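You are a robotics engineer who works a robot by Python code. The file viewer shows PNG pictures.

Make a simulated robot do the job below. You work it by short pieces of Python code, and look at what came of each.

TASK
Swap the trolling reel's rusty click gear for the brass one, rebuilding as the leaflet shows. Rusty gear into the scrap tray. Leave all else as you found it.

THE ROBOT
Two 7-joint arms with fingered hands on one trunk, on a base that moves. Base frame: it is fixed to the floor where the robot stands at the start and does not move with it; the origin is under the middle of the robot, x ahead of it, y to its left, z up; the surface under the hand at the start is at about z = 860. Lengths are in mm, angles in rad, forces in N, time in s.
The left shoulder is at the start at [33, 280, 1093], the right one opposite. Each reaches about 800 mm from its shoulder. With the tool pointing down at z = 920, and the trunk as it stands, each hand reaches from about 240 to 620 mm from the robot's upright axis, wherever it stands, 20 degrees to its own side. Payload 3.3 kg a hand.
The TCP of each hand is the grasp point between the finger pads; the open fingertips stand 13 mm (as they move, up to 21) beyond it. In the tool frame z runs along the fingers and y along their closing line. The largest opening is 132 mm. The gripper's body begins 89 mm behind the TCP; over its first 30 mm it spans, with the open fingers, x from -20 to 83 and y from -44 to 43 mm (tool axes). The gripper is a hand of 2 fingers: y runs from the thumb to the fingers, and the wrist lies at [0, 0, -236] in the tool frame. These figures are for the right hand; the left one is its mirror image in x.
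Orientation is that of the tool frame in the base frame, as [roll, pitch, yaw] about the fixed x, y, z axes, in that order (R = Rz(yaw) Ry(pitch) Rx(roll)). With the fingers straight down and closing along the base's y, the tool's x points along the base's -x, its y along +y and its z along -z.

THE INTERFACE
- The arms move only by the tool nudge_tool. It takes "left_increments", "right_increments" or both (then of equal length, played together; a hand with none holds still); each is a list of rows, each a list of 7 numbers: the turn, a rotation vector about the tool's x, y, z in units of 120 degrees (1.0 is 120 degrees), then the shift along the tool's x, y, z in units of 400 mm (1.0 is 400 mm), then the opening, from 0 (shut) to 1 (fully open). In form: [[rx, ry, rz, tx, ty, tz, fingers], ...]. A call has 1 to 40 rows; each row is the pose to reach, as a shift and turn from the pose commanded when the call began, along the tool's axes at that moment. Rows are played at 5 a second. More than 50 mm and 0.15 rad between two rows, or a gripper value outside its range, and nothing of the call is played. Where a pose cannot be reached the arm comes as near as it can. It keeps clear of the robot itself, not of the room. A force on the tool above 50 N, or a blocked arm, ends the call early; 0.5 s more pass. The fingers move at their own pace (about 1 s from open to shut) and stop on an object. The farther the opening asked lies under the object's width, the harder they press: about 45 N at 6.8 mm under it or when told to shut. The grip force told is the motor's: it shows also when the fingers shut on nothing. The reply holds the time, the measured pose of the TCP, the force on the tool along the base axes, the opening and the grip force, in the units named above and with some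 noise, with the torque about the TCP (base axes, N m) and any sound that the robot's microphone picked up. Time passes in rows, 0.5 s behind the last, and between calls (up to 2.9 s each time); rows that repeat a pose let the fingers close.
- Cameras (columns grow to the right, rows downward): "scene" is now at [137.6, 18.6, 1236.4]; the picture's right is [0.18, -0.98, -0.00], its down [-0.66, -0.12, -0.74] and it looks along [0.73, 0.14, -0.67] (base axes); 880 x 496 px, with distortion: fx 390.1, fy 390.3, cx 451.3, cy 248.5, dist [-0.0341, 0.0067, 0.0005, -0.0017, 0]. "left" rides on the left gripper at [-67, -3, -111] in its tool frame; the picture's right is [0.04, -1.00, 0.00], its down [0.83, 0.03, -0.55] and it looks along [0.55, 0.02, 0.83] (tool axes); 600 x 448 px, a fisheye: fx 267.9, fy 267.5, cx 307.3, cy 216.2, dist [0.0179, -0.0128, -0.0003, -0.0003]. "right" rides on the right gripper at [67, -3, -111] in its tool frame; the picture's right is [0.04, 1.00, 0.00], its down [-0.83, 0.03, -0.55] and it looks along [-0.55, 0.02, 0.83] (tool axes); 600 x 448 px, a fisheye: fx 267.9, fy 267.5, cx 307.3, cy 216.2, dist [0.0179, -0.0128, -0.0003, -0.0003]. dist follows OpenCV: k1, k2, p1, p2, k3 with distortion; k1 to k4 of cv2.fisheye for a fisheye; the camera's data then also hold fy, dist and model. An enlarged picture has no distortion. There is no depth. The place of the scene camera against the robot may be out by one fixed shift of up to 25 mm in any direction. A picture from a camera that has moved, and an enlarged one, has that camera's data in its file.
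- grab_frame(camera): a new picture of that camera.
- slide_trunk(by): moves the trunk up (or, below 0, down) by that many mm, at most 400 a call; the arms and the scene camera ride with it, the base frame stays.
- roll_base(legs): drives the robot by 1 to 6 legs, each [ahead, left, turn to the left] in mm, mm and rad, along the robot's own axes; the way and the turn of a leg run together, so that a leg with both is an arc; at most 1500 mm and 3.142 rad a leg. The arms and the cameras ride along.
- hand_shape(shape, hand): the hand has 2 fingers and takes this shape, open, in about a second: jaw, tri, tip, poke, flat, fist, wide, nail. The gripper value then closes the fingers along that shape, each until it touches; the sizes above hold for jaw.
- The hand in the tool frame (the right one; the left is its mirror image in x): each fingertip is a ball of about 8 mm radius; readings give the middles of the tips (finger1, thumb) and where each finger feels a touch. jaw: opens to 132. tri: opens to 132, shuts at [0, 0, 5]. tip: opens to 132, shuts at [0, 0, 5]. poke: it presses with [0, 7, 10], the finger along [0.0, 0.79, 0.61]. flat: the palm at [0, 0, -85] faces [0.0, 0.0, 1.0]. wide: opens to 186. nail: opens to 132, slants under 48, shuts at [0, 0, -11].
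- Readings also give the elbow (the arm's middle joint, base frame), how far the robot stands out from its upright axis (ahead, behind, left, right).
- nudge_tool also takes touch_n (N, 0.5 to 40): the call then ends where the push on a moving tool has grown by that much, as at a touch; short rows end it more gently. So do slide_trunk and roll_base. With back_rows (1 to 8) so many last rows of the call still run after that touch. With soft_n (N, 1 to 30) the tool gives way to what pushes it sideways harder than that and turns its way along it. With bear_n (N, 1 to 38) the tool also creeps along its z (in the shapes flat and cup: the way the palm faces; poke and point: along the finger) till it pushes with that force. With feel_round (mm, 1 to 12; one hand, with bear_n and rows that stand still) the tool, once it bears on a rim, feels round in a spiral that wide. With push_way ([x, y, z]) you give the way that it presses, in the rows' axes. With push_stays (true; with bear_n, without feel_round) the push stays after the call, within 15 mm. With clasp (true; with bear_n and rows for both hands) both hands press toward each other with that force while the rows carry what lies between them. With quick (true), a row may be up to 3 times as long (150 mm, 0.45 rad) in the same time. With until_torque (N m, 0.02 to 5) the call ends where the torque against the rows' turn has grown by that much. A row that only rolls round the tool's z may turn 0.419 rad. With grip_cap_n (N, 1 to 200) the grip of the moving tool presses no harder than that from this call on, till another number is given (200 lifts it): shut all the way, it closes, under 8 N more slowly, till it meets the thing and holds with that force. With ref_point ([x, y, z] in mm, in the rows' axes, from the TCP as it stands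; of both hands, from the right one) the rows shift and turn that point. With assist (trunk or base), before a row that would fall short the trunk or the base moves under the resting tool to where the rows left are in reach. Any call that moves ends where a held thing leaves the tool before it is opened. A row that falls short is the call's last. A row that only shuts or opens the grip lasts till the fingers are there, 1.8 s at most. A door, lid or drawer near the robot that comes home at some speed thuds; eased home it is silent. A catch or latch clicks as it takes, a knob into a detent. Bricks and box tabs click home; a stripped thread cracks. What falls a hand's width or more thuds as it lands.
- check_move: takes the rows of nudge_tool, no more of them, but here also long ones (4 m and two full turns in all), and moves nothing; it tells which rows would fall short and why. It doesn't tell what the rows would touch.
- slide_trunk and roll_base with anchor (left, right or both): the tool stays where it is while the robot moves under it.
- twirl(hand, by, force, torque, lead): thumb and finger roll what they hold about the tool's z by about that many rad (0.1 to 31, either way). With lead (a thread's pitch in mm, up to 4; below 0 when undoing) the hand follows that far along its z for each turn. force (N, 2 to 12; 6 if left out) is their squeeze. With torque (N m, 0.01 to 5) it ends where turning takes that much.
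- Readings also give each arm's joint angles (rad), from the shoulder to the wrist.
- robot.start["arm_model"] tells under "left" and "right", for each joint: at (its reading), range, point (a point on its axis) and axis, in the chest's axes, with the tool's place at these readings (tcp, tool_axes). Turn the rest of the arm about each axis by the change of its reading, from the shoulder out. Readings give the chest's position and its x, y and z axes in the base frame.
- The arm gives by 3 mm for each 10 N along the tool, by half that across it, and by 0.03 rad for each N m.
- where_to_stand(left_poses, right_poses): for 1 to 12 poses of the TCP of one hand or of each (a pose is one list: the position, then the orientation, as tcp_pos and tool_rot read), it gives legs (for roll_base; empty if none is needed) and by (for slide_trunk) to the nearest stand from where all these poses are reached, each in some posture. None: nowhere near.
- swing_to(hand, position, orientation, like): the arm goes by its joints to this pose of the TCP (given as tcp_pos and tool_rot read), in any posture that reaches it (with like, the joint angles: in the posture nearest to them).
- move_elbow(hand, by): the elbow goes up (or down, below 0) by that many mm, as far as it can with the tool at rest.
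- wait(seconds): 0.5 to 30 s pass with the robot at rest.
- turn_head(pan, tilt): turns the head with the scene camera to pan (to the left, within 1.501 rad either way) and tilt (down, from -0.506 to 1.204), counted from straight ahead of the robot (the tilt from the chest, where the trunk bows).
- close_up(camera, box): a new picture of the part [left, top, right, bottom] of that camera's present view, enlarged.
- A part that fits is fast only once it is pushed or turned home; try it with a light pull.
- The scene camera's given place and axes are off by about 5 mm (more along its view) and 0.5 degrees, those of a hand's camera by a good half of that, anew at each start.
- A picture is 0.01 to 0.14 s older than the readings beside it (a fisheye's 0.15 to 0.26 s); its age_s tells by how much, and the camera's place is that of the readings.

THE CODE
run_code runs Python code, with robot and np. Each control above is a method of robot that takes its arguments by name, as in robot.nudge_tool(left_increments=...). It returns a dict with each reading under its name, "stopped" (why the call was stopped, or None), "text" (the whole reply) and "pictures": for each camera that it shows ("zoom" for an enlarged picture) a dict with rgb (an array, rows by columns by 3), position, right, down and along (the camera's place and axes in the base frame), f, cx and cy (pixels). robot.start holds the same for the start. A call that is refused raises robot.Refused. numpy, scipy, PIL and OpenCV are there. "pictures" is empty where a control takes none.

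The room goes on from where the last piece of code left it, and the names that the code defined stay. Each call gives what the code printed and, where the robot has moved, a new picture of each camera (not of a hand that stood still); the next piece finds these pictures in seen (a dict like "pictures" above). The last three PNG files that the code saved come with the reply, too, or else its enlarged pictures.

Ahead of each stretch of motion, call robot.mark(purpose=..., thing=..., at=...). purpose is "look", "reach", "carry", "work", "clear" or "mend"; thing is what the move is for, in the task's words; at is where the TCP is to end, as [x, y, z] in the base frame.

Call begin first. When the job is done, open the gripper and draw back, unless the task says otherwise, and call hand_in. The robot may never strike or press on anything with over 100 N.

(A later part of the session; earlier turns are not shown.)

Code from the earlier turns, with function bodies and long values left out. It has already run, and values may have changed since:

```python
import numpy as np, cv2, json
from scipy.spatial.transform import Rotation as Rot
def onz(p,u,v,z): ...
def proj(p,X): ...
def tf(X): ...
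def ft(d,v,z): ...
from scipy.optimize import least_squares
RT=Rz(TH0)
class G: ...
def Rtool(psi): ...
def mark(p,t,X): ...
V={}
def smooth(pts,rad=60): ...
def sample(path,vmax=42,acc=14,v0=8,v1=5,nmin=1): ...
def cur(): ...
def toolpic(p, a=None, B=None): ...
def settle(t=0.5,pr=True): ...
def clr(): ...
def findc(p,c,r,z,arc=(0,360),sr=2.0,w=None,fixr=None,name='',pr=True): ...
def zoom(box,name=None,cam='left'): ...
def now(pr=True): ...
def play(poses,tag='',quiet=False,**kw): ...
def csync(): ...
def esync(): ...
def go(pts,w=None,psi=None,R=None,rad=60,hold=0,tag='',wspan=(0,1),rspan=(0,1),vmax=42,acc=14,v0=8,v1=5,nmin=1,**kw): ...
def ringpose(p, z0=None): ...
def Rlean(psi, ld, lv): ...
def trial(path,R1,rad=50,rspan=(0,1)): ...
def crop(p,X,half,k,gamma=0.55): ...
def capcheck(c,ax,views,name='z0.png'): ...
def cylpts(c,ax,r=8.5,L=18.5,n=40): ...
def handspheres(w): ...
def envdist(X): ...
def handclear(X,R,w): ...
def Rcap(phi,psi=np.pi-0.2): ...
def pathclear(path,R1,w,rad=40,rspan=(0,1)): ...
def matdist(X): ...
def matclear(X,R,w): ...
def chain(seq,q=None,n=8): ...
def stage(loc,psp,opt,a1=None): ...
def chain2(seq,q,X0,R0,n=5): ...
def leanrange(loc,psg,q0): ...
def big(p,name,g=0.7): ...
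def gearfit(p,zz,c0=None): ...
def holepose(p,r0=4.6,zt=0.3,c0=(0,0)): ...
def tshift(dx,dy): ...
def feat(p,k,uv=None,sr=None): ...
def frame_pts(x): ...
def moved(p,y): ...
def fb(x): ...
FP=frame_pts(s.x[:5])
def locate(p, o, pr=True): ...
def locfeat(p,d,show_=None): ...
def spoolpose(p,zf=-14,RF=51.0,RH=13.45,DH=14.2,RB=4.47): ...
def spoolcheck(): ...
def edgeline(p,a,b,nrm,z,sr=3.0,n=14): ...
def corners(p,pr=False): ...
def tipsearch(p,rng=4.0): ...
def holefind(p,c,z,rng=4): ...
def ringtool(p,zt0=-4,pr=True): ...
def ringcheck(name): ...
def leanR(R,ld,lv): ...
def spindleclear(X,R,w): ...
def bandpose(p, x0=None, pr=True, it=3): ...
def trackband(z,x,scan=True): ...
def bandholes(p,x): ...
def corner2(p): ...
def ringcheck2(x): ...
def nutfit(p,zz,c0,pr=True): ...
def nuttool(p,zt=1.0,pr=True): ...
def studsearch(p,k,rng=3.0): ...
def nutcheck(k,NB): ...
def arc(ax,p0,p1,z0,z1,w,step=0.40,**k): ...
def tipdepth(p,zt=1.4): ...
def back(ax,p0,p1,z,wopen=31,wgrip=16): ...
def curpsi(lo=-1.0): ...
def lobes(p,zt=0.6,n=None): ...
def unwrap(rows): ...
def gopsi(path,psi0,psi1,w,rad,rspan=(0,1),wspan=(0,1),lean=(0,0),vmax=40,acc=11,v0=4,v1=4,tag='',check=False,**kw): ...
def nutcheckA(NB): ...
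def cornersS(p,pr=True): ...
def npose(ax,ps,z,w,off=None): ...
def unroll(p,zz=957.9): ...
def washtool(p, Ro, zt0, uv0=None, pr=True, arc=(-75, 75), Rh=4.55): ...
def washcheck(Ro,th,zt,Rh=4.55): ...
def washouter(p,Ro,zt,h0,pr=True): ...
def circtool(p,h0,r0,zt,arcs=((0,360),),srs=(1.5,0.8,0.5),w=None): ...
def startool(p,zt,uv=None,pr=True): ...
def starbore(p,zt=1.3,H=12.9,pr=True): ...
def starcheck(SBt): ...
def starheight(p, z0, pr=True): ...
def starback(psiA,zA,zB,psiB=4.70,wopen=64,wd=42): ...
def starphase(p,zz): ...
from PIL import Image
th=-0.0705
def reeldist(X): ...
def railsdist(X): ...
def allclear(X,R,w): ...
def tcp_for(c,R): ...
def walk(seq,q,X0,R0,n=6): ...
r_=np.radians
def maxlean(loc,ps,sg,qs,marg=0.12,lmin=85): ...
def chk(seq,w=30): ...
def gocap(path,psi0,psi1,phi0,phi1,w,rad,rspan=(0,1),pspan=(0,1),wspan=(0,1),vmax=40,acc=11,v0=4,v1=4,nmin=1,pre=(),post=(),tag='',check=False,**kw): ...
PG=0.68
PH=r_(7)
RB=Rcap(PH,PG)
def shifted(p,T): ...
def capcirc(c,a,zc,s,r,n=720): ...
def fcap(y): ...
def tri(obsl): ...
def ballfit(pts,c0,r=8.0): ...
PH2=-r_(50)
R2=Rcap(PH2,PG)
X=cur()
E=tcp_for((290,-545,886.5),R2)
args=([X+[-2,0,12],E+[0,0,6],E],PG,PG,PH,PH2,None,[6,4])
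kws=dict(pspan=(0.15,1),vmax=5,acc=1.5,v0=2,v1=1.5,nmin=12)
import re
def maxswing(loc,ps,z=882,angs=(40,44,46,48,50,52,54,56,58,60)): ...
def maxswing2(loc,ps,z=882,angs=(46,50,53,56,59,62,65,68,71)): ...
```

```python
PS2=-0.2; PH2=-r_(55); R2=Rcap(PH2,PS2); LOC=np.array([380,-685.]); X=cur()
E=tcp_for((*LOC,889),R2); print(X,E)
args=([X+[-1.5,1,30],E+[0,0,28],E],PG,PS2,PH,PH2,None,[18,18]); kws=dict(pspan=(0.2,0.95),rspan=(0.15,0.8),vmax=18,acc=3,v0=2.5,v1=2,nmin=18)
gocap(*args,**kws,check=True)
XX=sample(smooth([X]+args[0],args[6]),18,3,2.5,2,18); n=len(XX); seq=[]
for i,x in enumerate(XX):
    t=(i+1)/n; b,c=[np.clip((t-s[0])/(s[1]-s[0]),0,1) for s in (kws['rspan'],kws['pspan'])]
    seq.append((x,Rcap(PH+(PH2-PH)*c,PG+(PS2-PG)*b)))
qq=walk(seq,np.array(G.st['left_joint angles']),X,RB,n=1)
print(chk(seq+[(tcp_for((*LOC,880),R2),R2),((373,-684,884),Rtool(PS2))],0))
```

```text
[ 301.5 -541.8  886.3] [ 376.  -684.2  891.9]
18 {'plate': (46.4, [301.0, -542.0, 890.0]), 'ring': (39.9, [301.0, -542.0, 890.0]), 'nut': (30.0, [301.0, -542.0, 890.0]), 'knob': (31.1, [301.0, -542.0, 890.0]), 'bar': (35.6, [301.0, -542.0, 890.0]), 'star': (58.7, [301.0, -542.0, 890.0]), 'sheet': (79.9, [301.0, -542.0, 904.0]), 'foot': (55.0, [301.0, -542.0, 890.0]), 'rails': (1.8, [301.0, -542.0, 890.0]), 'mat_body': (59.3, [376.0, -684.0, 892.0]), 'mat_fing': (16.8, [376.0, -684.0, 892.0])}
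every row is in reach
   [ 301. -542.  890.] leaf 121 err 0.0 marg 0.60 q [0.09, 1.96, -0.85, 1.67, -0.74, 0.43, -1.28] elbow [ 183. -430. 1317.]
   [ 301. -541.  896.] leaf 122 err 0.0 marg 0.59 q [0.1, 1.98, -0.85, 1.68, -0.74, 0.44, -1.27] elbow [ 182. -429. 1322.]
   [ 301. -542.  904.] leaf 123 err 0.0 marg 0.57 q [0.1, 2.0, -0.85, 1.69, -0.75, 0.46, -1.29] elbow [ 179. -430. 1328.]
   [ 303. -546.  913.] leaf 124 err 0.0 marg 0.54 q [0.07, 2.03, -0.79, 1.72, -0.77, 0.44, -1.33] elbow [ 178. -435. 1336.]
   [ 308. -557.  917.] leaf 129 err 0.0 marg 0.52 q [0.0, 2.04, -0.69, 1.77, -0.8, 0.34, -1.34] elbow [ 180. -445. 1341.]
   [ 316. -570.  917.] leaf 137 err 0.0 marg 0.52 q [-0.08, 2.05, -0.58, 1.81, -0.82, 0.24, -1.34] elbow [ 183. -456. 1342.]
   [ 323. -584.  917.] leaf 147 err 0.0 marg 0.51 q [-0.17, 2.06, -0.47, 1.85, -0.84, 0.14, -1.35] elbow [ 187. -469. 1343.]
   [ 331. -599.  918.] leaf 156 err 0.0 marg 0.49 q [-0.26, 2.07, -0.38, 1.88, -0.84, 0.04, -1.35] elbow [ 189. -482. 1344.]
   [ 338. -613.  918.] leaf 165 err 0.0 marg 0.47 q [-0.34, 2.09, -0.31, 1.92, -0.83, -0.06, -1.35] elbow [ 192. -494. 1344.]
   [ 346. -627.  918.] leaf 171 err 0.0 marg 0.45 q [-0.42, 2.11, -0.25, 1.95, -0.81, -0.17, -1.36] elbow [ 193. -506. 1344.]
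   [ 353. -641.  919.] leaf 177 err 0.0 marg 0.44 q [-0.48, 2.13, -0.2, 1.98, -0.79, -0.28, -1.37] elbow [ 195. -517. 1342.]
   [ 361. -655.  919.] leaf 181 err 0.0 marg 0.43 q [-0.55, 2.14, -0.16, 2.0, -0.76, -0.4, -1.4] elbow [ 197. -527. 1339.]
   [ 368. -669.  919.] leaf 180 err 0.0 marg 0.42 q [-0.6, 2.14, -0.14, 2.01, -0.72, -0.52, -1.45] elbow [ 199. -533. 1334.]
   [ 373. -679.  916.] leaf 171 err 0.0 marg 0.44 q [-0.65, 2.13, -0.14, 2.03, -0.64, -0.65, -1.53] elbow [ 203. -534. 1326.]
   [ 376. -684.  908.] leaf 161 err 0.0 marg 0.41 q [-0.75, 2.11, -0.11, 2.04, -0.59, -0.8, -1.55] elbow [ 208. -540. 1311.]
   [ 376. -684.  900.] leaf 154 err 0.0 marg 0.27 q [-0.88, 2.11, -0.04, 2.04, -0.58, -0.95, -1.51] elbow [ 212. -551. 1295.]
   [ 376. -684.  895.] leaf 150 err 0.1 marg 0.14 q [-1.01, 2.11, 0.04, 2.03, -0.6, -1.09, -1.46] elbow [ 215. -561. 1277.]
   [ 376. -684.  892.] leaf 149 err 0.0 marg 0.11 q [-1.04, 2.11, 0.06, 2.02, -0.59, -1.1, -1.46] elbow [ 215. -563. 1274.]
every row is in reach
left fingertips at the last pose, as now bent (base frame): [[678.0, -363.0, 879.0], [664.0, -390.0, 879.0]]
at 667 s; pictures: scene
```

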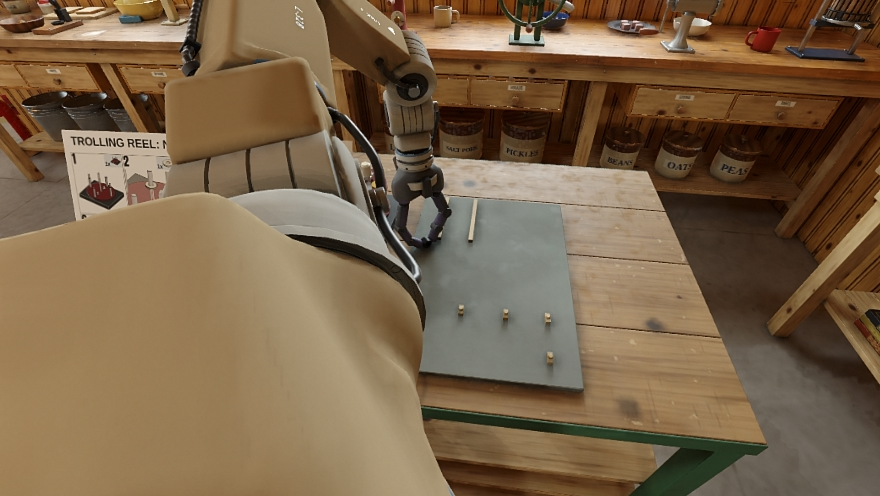

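```python
mark('mend','cap, stand it on its open end',tcp_for((*LOC,880),R2))
r=gocap(*args,**kws,tag='swing')
t,R=settle(); clr()
p=zoom([262,145,352,235],'cp5.png'); V['cp5']=p; big(p,'cp5.png',0.5); print(r['left_fingertips'])
```

```text
swing t671.4 tcp [ 374.2 -684.4  890.6] psi -0.206 lean 0.800 -0.167 F [0.2 0.3 0.4] M [-0.01, 0.01, 0.0] w 17.9 gf 3.8
   > left_touch: [[0.3, 7.5, 4.8], [0.2, -9.1, 5.2]]
 t671.9 tcp [ 374.1 -684.5  890.7] psi -0.208 lean 0.798 -0.173 F [0.1 0.  0.7] M [-0.01, 0.03, 0.0] w 17.9 gf 3.9
   > left_touch: [[-0.1, 8.2, 4.3], [-0.5, -8.5, 5.2]]
   cam-tcp [ 373.1 -685.   889.3] psi -0.2085 lean 0.7968 -0.1704 cmd [ 376.  -684.2  891.9]
   leaflet clearance upper/fore/wrist/hand [165, 137, 168, 169] elbow [ 216. -546. 1273.] q [-0.998, 2.053, 0.03, 2.035, -0.508, -1.114, -1.583]
[[0.2, 14.3, 3.8], [-0.3, -15.0, 4.1]]
at 672 s; pictures: scene, left, cp5.png
```

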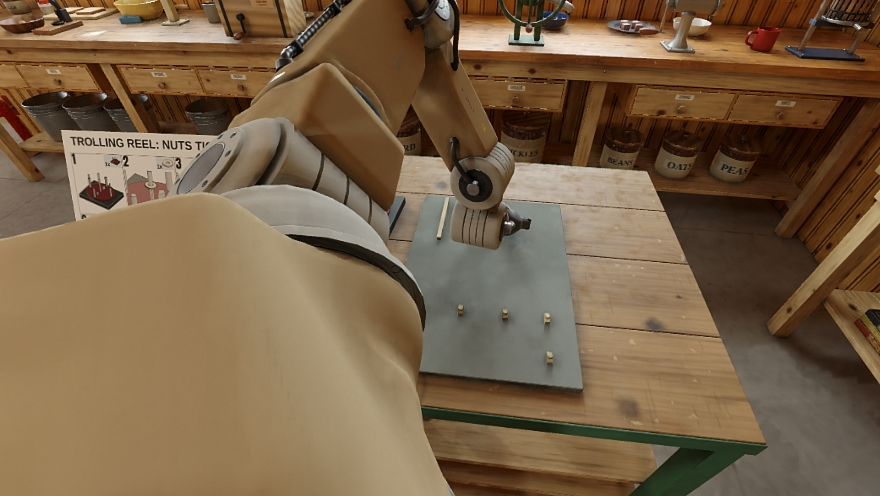

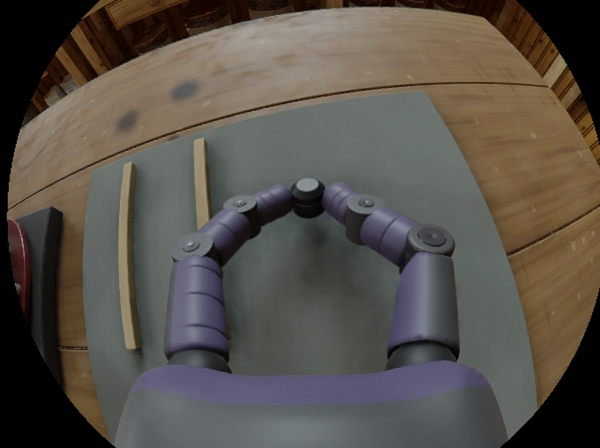

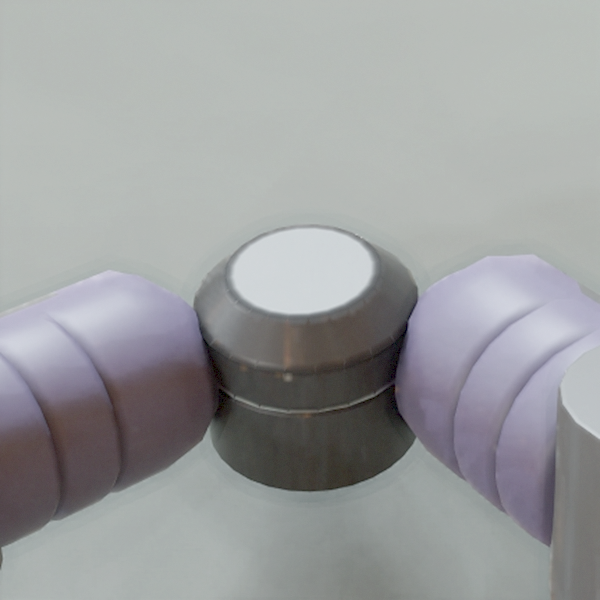

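```python
hd=-np.array([np.cos(PS2),np.sin(PS2),0]); X=cur()
r=go([X+[0,0,-5],X+[0,0,-11]+3*hd],rad=2,vmax=1.5,acc=0.6,v0=1.2,v1=0.6,tag='down',touch_n=2.0)
t,R=now()
p=zoom([262,145,352,235],'cp6.png'); V['cp6']=p; big(p,'cp6.png',0.5); print(r['left_fingertips'])
```

```text
down t674.4 tcp [ 372.3 -683.3  881. ] psi -0.206 lean 0.799 -0.171 F [-0.2  1.   2.1] M [-0.02, -0.01, -0.01] w 17.0 gf 4.3
   > left_touch: [[-0.9, 8.2, 4.3], [0.4, -10.9, 7.4]]
   > stopped in row 9 (left hand): the force on the tool changed by as much as was asked; the commanded pose now lies on the row's line, as far along as the tool got
   cam-tcp [ 371.6 -684.9  880.4] psi -0.2040 lean 0.7974 -0.1722 cmd [ 372.3 -683.3  881. ]
[[0.3, 13.9, 3.8], [-0.3, -15.0, 4.1]]
at 674 s; pictures: scene, left, cp6.png
```

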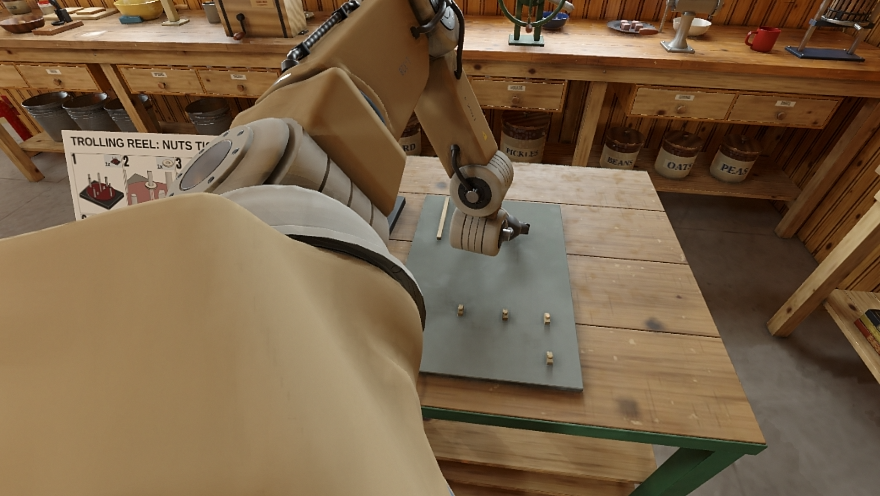

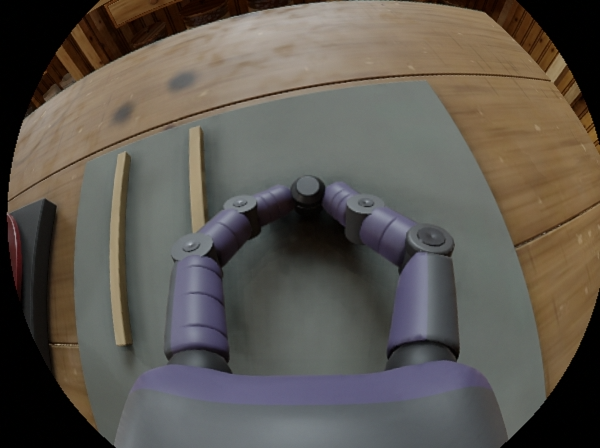

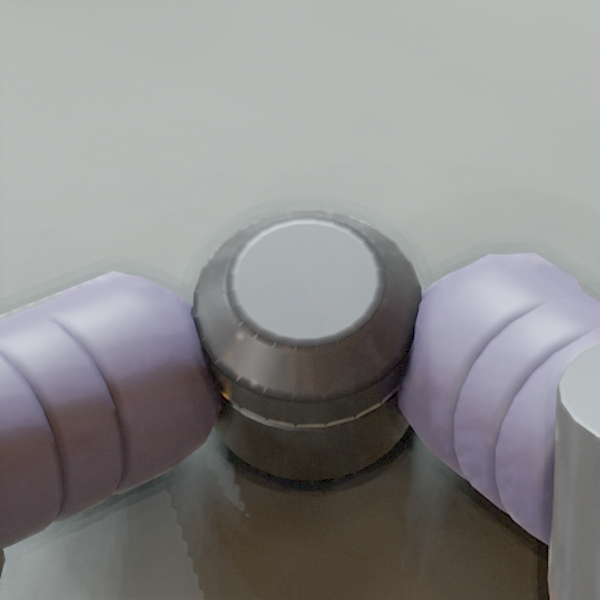

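```python
esync(); G.cmd=(G.cmd[0],R2.copy()); X=cur(); G.held=0
Mp=X+4.5*(RT.T@R2[:,2]); print('pinch point',Mp)
E=np.array([*(Mp[:2]+1.5*hd[:2]),886.0])
pre=[(G.cmd[0],R2,22/132),(G.cmd[0],R2,27/132),(ft(*(X+[0,0,1])),R2,32/132)]
G.g=0.0
r=gocap([X+[0,0,3.5],E],PS2,PS2,PH2,0.0,None,[2],pre=pre,vmax=2,acc=1,v0=1.5,v1=0.6,nmin=9,tag='upright')
t,R=settle(); clr()
p=zoom([262,145,352,235],'cp7.png'); V['cp7']=p; big(p,'cp7.png',0.5); print(r['left_fingertips'])
```

```text
pinch point [ 375.5 -684.8  878.1]
upright t677.9 tcp [ 374.8 -685.1  884.2] psi -0.204 lean -0.003 -0.003 F [ 0.6 -0.   0.6] M [0.0, -0.02, -0.01] w 32.3 gf 0.0
 t678.4 tcp [ 374.  -685.2  886.3] psi -0.203 lean -0.002 -0.003 F [-0.   0.1 -0.2] M [-0.03, -0.01, 0.02] w 32.3 gf 0.1
   cam-tcp [ 374.  -686.   885.1] psi -0.2039 lean -0.0028 -0.0053 cmd [ 374.1 -684.5  886. ]
   leaflet clearance upper/fore/wrist/hand [197, 200, 252, 264] elbow [ 208. -581. 1296.] q [-0.963, 2.196, 0.045, 1.239, -0.63, 0.607, -1.883]
[[0.6, 24.6, 4.7], [0.5, -24.0, 4.6]]
at 678 s; pictures: scene, left, cp7.png
```

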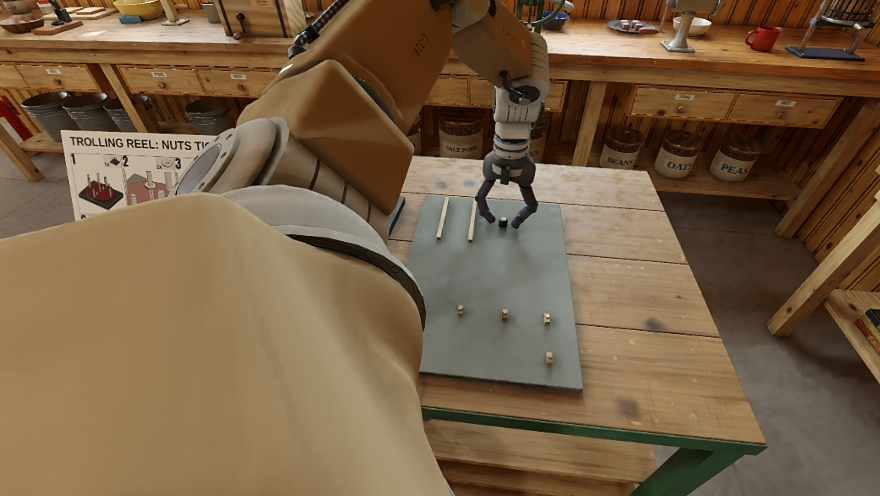

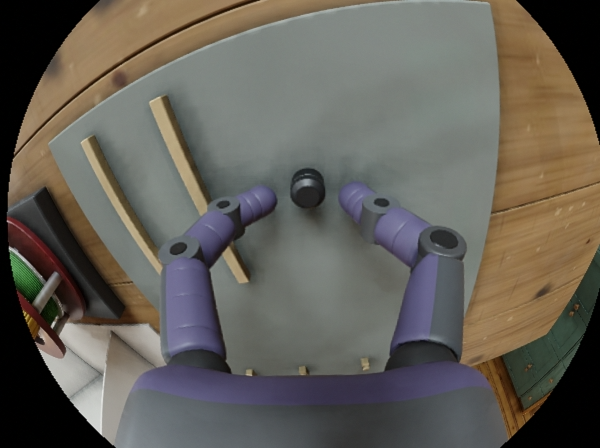

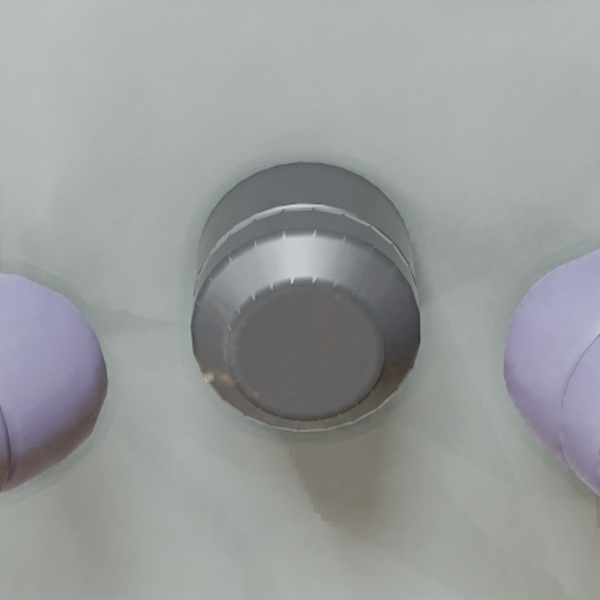

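```python
CAPD={'top':(15.2,6.02),'ch':(12.55,8.76),'gr':(8.25,8.76),'op':(0,8.76)}
def capring(y,s,r,t):
    # y: centre of open end (tool frame), tilt about x and y
    Rm=Rot.from_rotvec([y[3],y[4],0]).as_matrix()
    return y[:3]+np.stack([r*np.cos(t),r*np.sin(t),-s*np.ones_like(t)],1)@Rm.T
def capfit(p,ob,y0,wt=0.01,name='ov.png'):
    qt=toolpic(p); tt=np.linspace(0,2*np.pi,3000)
    def f(y):
        res=[]
        for k,pts in ob.items():
            uv=proj(qt,capring(y,*CAPD[k],tt)); c=uv.mean(0)
            for o_ in pts:
                d=np.linalg.norm(uv-np.array(o_),axis=1); i=d.argmin(); tn=uv[(i+1)%2999]-uv[(i-1)%2999]; tn/=np.linalg.norm(tn)
                res.append(float(tn[0]*(o_[1]-uv[i,1])-tn[1]*(o_[0]-uv[i,0])))
        return np.r_[res,y[3:]/wt]
    s=least_squares(f,np.array(y0,float),x_scale=[1,1,1,.02,.02],diff_step=None); y=s.x
    im=cv2.resize(np.clip((p['rgb']/255.)**0.5*270,0,255).astype(np.uint8),None,fx=2,fy=2,interpolation=cv2.INTER_CUBIC)
    for k in CAPD:
        for u,v in proj(qt,capring(y,*CAPD[k],np.linspace(0,2*np.pi,70))): cv2.circle(im,(int(round(u*2+.5)),int(round(v*2+.5))),2,(0,255,0),-1)
    Image.fromarray(im).save(name); print('   cap',y.round(3).tolist(),'res',np.abs(s.fun[:-2]).max().round(1)); return y
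ob={'top':[(228,356),(386,350),(306,281),(308,423)],'ch':[(191,335),(421,328),(305,229),(310,433),(222,262),(385,256)],'gr':[(303,205)],'op':[(302,161),(230,187),(375,183)]}
yc=capfit(V['cp7'],ob,[0,0,16,0,0])
yc2=capfit(V['cp7'],ob,[0,0,16,0,0],wt=1,name='ov2.png')
qt=toolpic(V['cp7']); print(ballfit([(107,380),(98,335),(68,297),(10,273),(92,432),(50,468)],(0,23)),ballfit([(503,368),(512,322),(545,280),(595,250),(515,415)],(0,-23)))
```

```text
cap [-5.421, -0.331, 13.536, -0.007, -0.004] res 2.1
   cap [-5.428, -0.272, 13.546, -0.012, -0.005] res 1.9
(array([-0.4, 23.9,  8.2]), np.float64(0.06)) (array([  0.6, -25.3,   9.4]), np.float64(0.16))
at 678 s; pictures: ov.png, ov2.png
```

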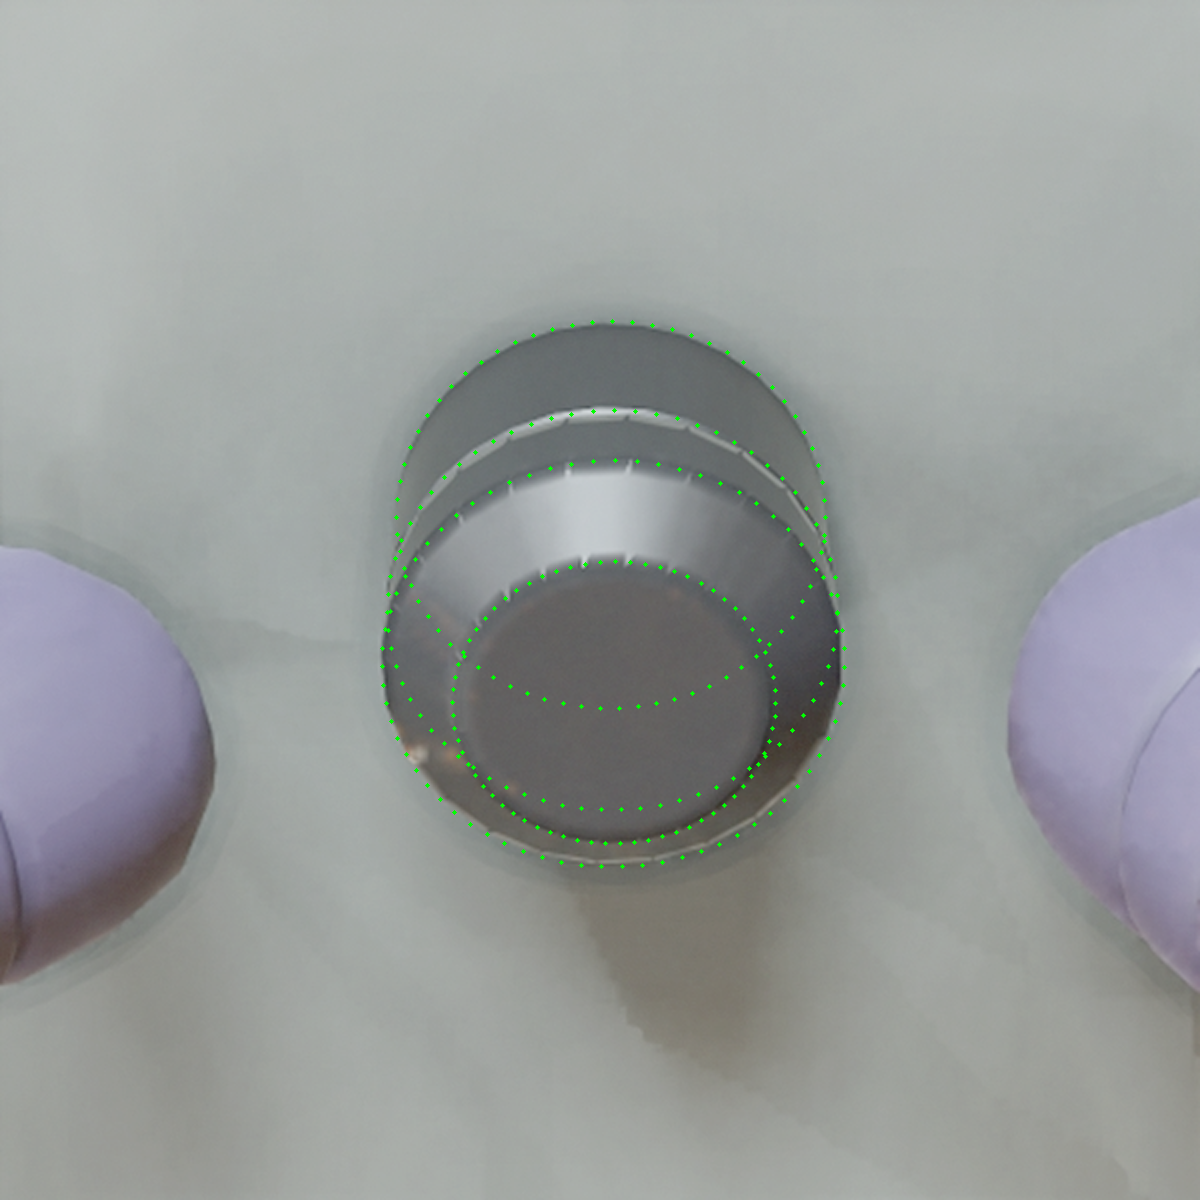

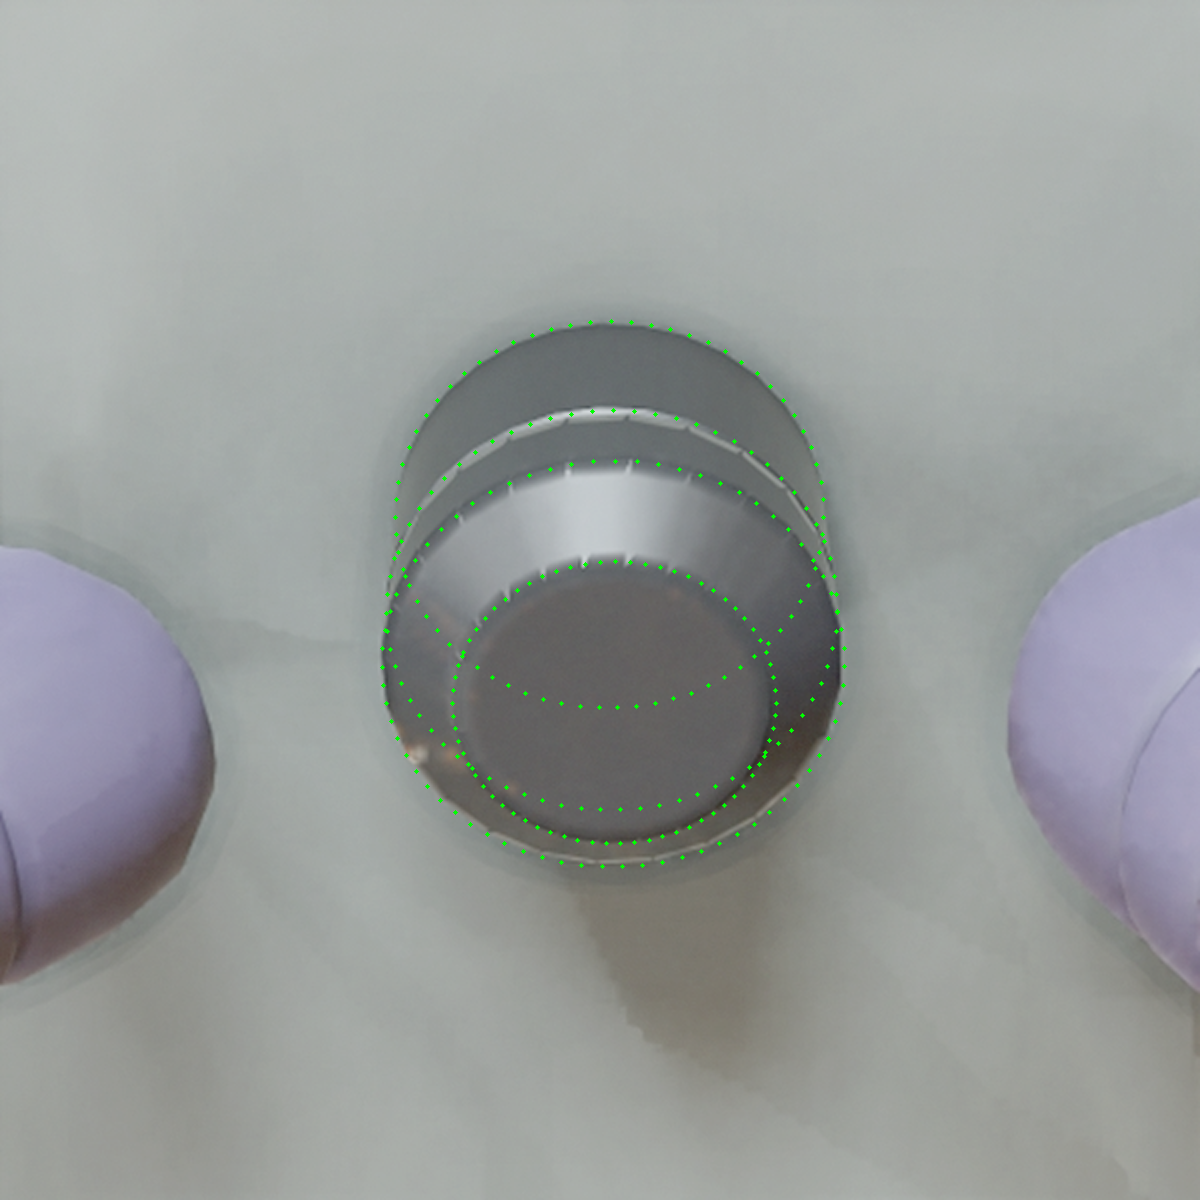

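```python
mark('reach','cap',cur()+tshift(-4.4,0.1)+[0,0,-1.3])
X=cur(); X2=X+tshift(-4.4,0.1)+[0,0,-1.3]; R=G.cmd[1]
r=play([(ft(*(X+(X2-X)*0.4)),R,28/132),(ft(*(X+(X2-X)*0.8)),R,25/132),(ft(*X2),R,23/132),(ft(*X2),R,21/132),(ft(*X2),R,0.0),(ft(*X2),R,0.0),(ft(*X2),R,0.0)],'grip',grip_cap_n=5)
t,R=now()
p=zoom([262,145,352,235],'cp8.png'); V['cp8']=p; big(p,'cp8.png',0.5); print(r['left_fingertips'])
```

```text
grip t680.3 tcp [ 378.1 -685.1  885.1] psi -0.203 lean -0.002 -0.003 F [-0.1 -0.3  0.6] M [-0.01, -0.0, 0.0] w 18.4 gf 3.5
   > left_touch: [[-0.3, 8.2, 4.8], [0.7, -10.2, 3.6]]
   cam-tcp [ 379.2 -685.4  884.1] psi -0.2028 lean -0.0027 -0.0049 cmd [ 378.4 -685.3  884.7]
[[-0.1, 14.9, 3.5], [-0.1, -16.6, 3.9]]
at 680 s; pictures: scene, left, cp8.png
```

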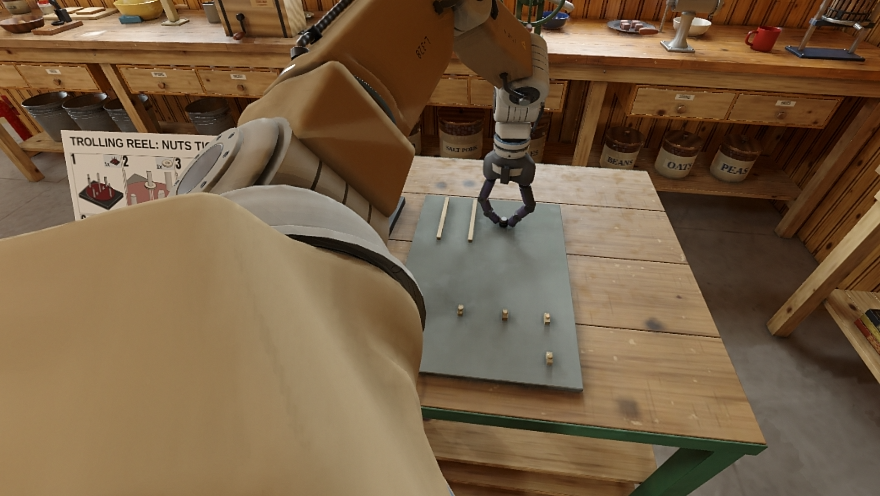

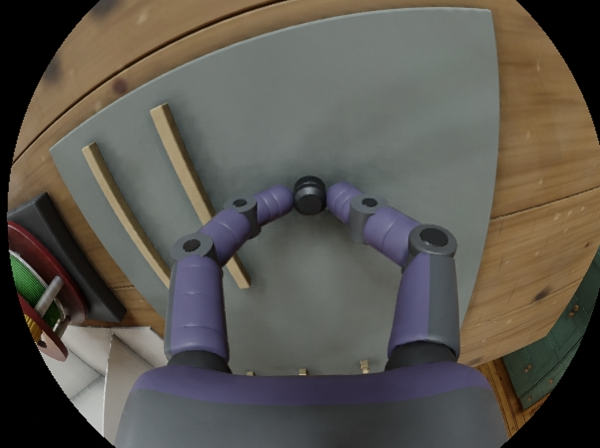

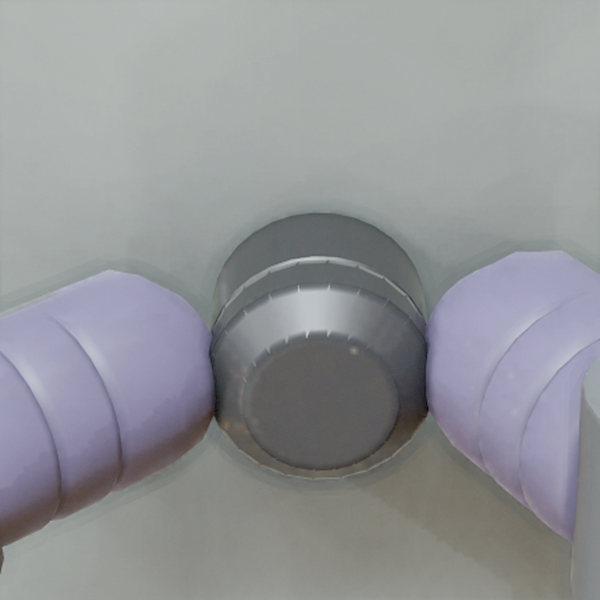

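```python
ob={'top':[(242,406),(400,400),(320,333),(322,470)],'ch':[(318,284),(323,479),(237,315),(399,310)],'gr':[(317,259)],'op':[(316,212),(244,238),(389,234)]}
YC0=capfit(V['cp8'],ob,[0,-1,14,0,0],wt=0.02)
G.held=18; X=cur(); PF=np.pi/2+th
args=([X+[0,0,95],(369,-470,1048),(367.6,-385.6,1045),(367.6,-385.6,1028)],PS2,PF,0,0,None,[60,60,14]); kws=dict(rspan=(0.12,0.85),vmax=32,acc=7,v0=3,v1=2.5)
gocap(*args,**kws,check=True)
mark('carry','cap onto the spindle',(367.6,-385.6,990))
r=gocap(*args,**kws,tag='carry')
t,R=settle()
p=zoom([200,45,420,265],'cp9.png'); V['cp9']=p
p=zoom([262,135,352,225],'cp10.png'); V['cp10']=p; big(p,'cp10.png',0.5)
```

```text
cap [-1.047, -1.271, 13.472, -0.005, -0.005] res 1.3
18 {'plate': (134.5, [368.0, -386.0, 1028.0]), 'ring': (69.0, [368.0, -386.0, 1028.0]), 'nut': (72.2, [370.0, -486.0, 1041.0]), 'knob': (32.3, [368.0, -429.0, 1047.0]), 'bar': (40.7, [368.0, -386.0, 1028.0]), 'star': (46.5, [368.0, -386.0, 1028.0]), 'sheet': (102.1, [368.0, -407.0, 1046.0]), 'foot': (175.3, [368.0, -386.0, 1028.0]), 'rails': (27.2, [378.0, -685.0, 890.0]), 'mat_body': (103.8, [378.0, -685.0, 890.0]), 'mat_fing': (19.0, [378.0, -685.0, 890.0])}
every row is in reach
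carry t684.5 tcp [ 369.  -384.7 1028.3] psi 1.492 lean 0.001 0.001 F [ 0.  -0.1 -0.6] M [-0.02, -0.01, 0.0] w 16.5 gf 3.0
   > left_touch: [[0.6, 8.2, 5.3], [0.1, -10.1, 4.6]]
 t685.0 tcp [ 369.1 -384.6 1028.4] psi 1.492 lean 0.001 0.001 F [-0.1  0.1  0.3] M [-0.0, 0.02, -0.03] w 16.5 gf 3.1
   > left_touch: [[-0.6, 7.5, 5.1], [-0.3, -9.7, 3.8]]
   cam-tcp [ 369.9 -384.3 1027.3] psi 1.4914 lean 0.0026 -0.0014 cmd [ 367.6 -385.6 1028. ]
at 685 s; pictures: scene, left, ov.png, cp9.png, cp10.png
```

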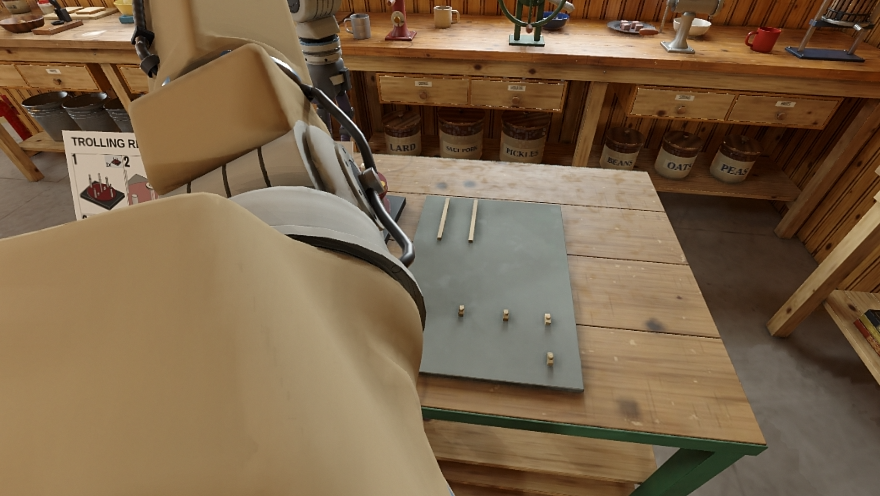

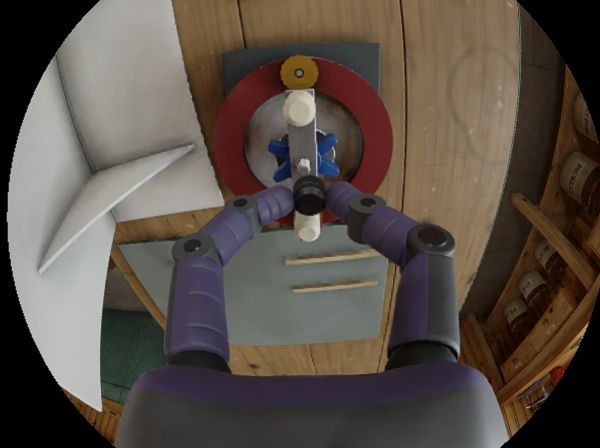

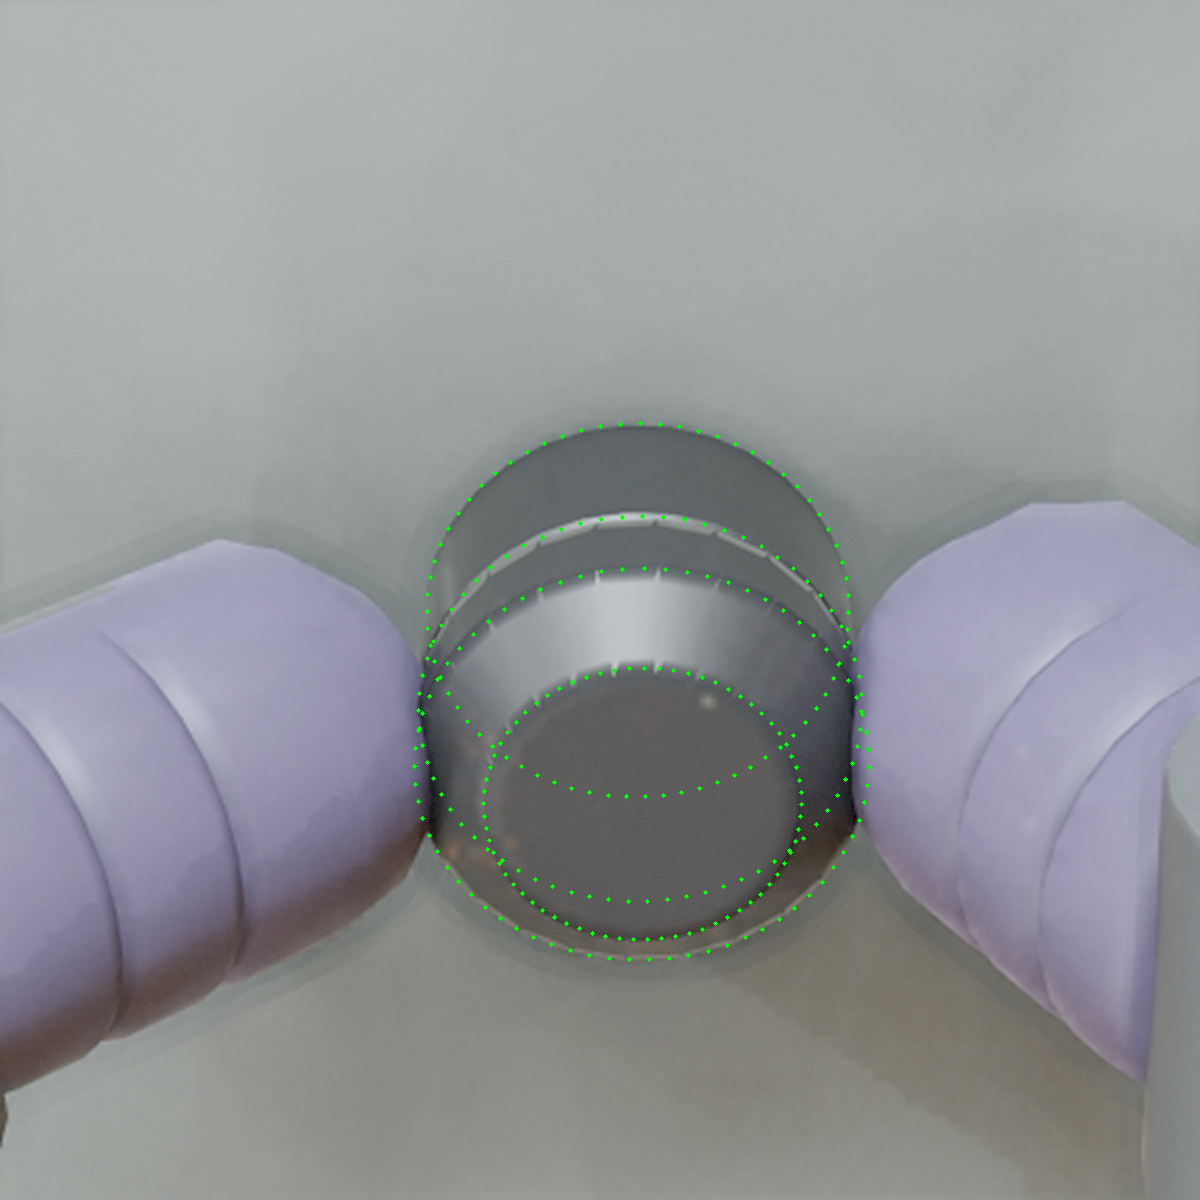

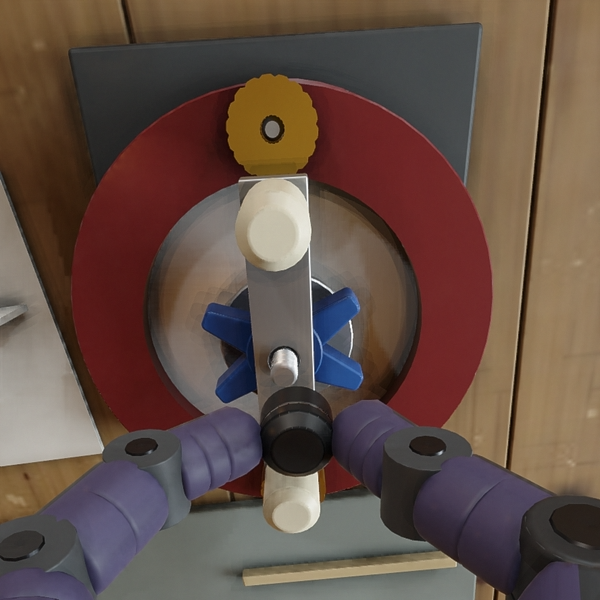

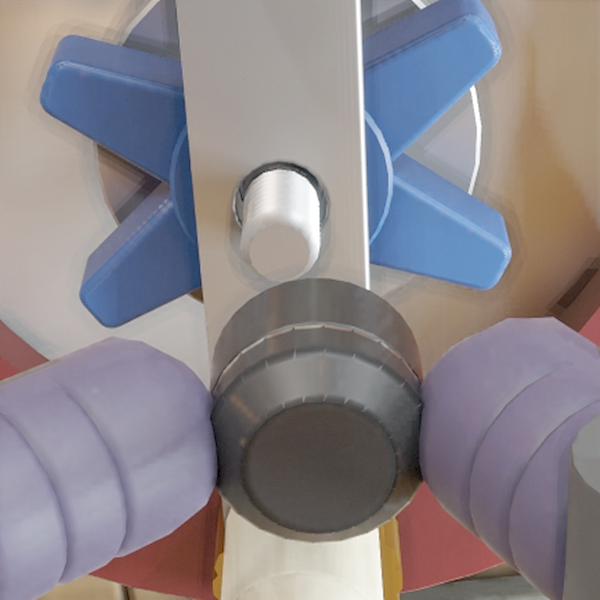

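```python
p=V['cp9']; p2=V['cp10']
uvB,rB,sB=studsearch(p,'B',5); print('B',uvB,rB,sB)
c=tf(onz(p2,280,250,986)); cS,rS,_=findc(p2,c[:2],2.87,986,sr=0.5,name='tip')
uvS=proj(p,ft(*cS,986))[0]
T_,R_,q=locate(p,{'S':uvS,'B':uvB})
ob={'top':[(241,472),(399,466),(320,401),(322,535)],'ch':[(317,351),(323,542),(236,382),(397,376)],'gr':[(316,325)],'op':[(315,278),(243,304),(388,299)]}
YC1=capfit(p2,ob,[0,-1,14,0,0],wt=0.02)
for dz in (0,1.3):
    Cb=YC1[:3]+np.array([dz*66/124.5,0,dz]); Hw=T_+RT.T@R_@Cb; print('cap bottom',Hw.round(2).tolist(),'offset',(FP['S']-Hw).round(2).tolist())
print((RT.T@R_[:,2]).round(4).tolist())
# crank's hole as a check on heights
q2=dict(p2); q2['position']=q['position']; 
c=tf(onz(q2,281,205,974.2)); findc(q2,c[:2],4.5,974.2,arc=(0,180),sr=0.6,name='crank hole')
```

```text
B [271.9 129. ] 1.9604351529294561 78.61570607348877
   circle tip z 986 c [367.71, -384.19] r 3.12 res 0.08 n 71
   located tcp [368.7, -385.72, 1026.89] shift [-1.141, -1.331, -0.417, -0.0, 0.0, -0.0] res [-0.2 -0.1  0.2  0.2]
   cap [-1.319, -1.224, 13.572, -0.002, -0.021] res 1.4
cap bottom [370.06, -384.52, 1013.32] offset [-3.56, -0.88, -27.32]
cap bottom [370.01, -385.21, 1012.02] offset [-3.51, -0.19, -26.02]
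[0.0024, -0.0019, -1.0]
   circle crank hole z 974.2 c [366.5, -385.37] r 3.84 res 0.02 n 67
at 685 s; pictures: ov.png
```

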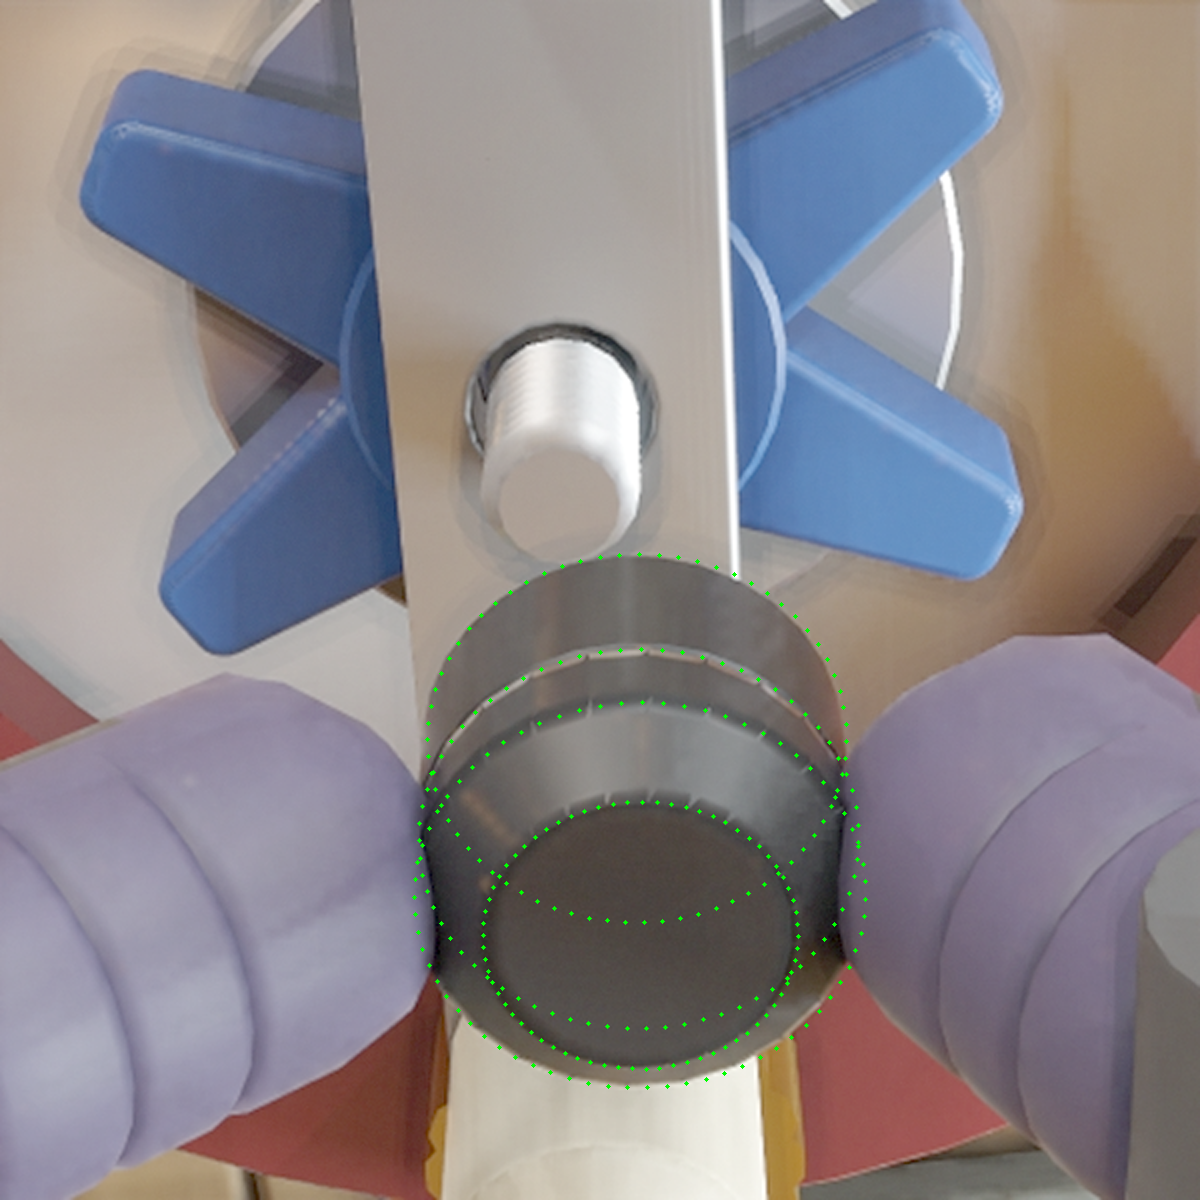

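```python
X=cur()
r=go([X+[-3.5,-0.2,-12],X+[-3.5,-0.2,-23.5]],rad=6,vmax=6,acc=2,v0=2,v1=1.5,tag='align')
t,R=settle()
p=zoom([200,45,420,265],'cp11.png'); V['cp11']=p
p2=zoom([262,135,352,225],'cp12.png'); V['cp12']=p2; big(p2,'cp12.png',0.5)
```

```text
align t686.4 tcp [ 364.5 -384.1 1005. ] psi 1.492 lean -0.000 0.003 F [-0.2 -0.4  0.6] M [0.02, -0.03, -0.01] w 16.5 gf 3.4
   > left_touch: [[0.3, 8.0, 5.2], [0.2, -10.1, 4.0]]
 t686.9 tcp [ 364.6 -384.2 1005.2] psi 1.492 lean 0.001 0.001 F [-0.2 -0.1  0.2] M [0.02, 0.0, -0.02] w 16.5 gf 3.3
   > left_touch: [[-0.5, 7.8, 4.6], [-0.1, -10.4, 4.3]]
   cam-tcp [ 365.  -384.7 1003.7] psi 1.4918 lean 0.0016 -0.0011 cmd [ 364.1 -385.8 1004.5]
at 687 s; pictures: scene, left, cp11.png, cp12.png
```

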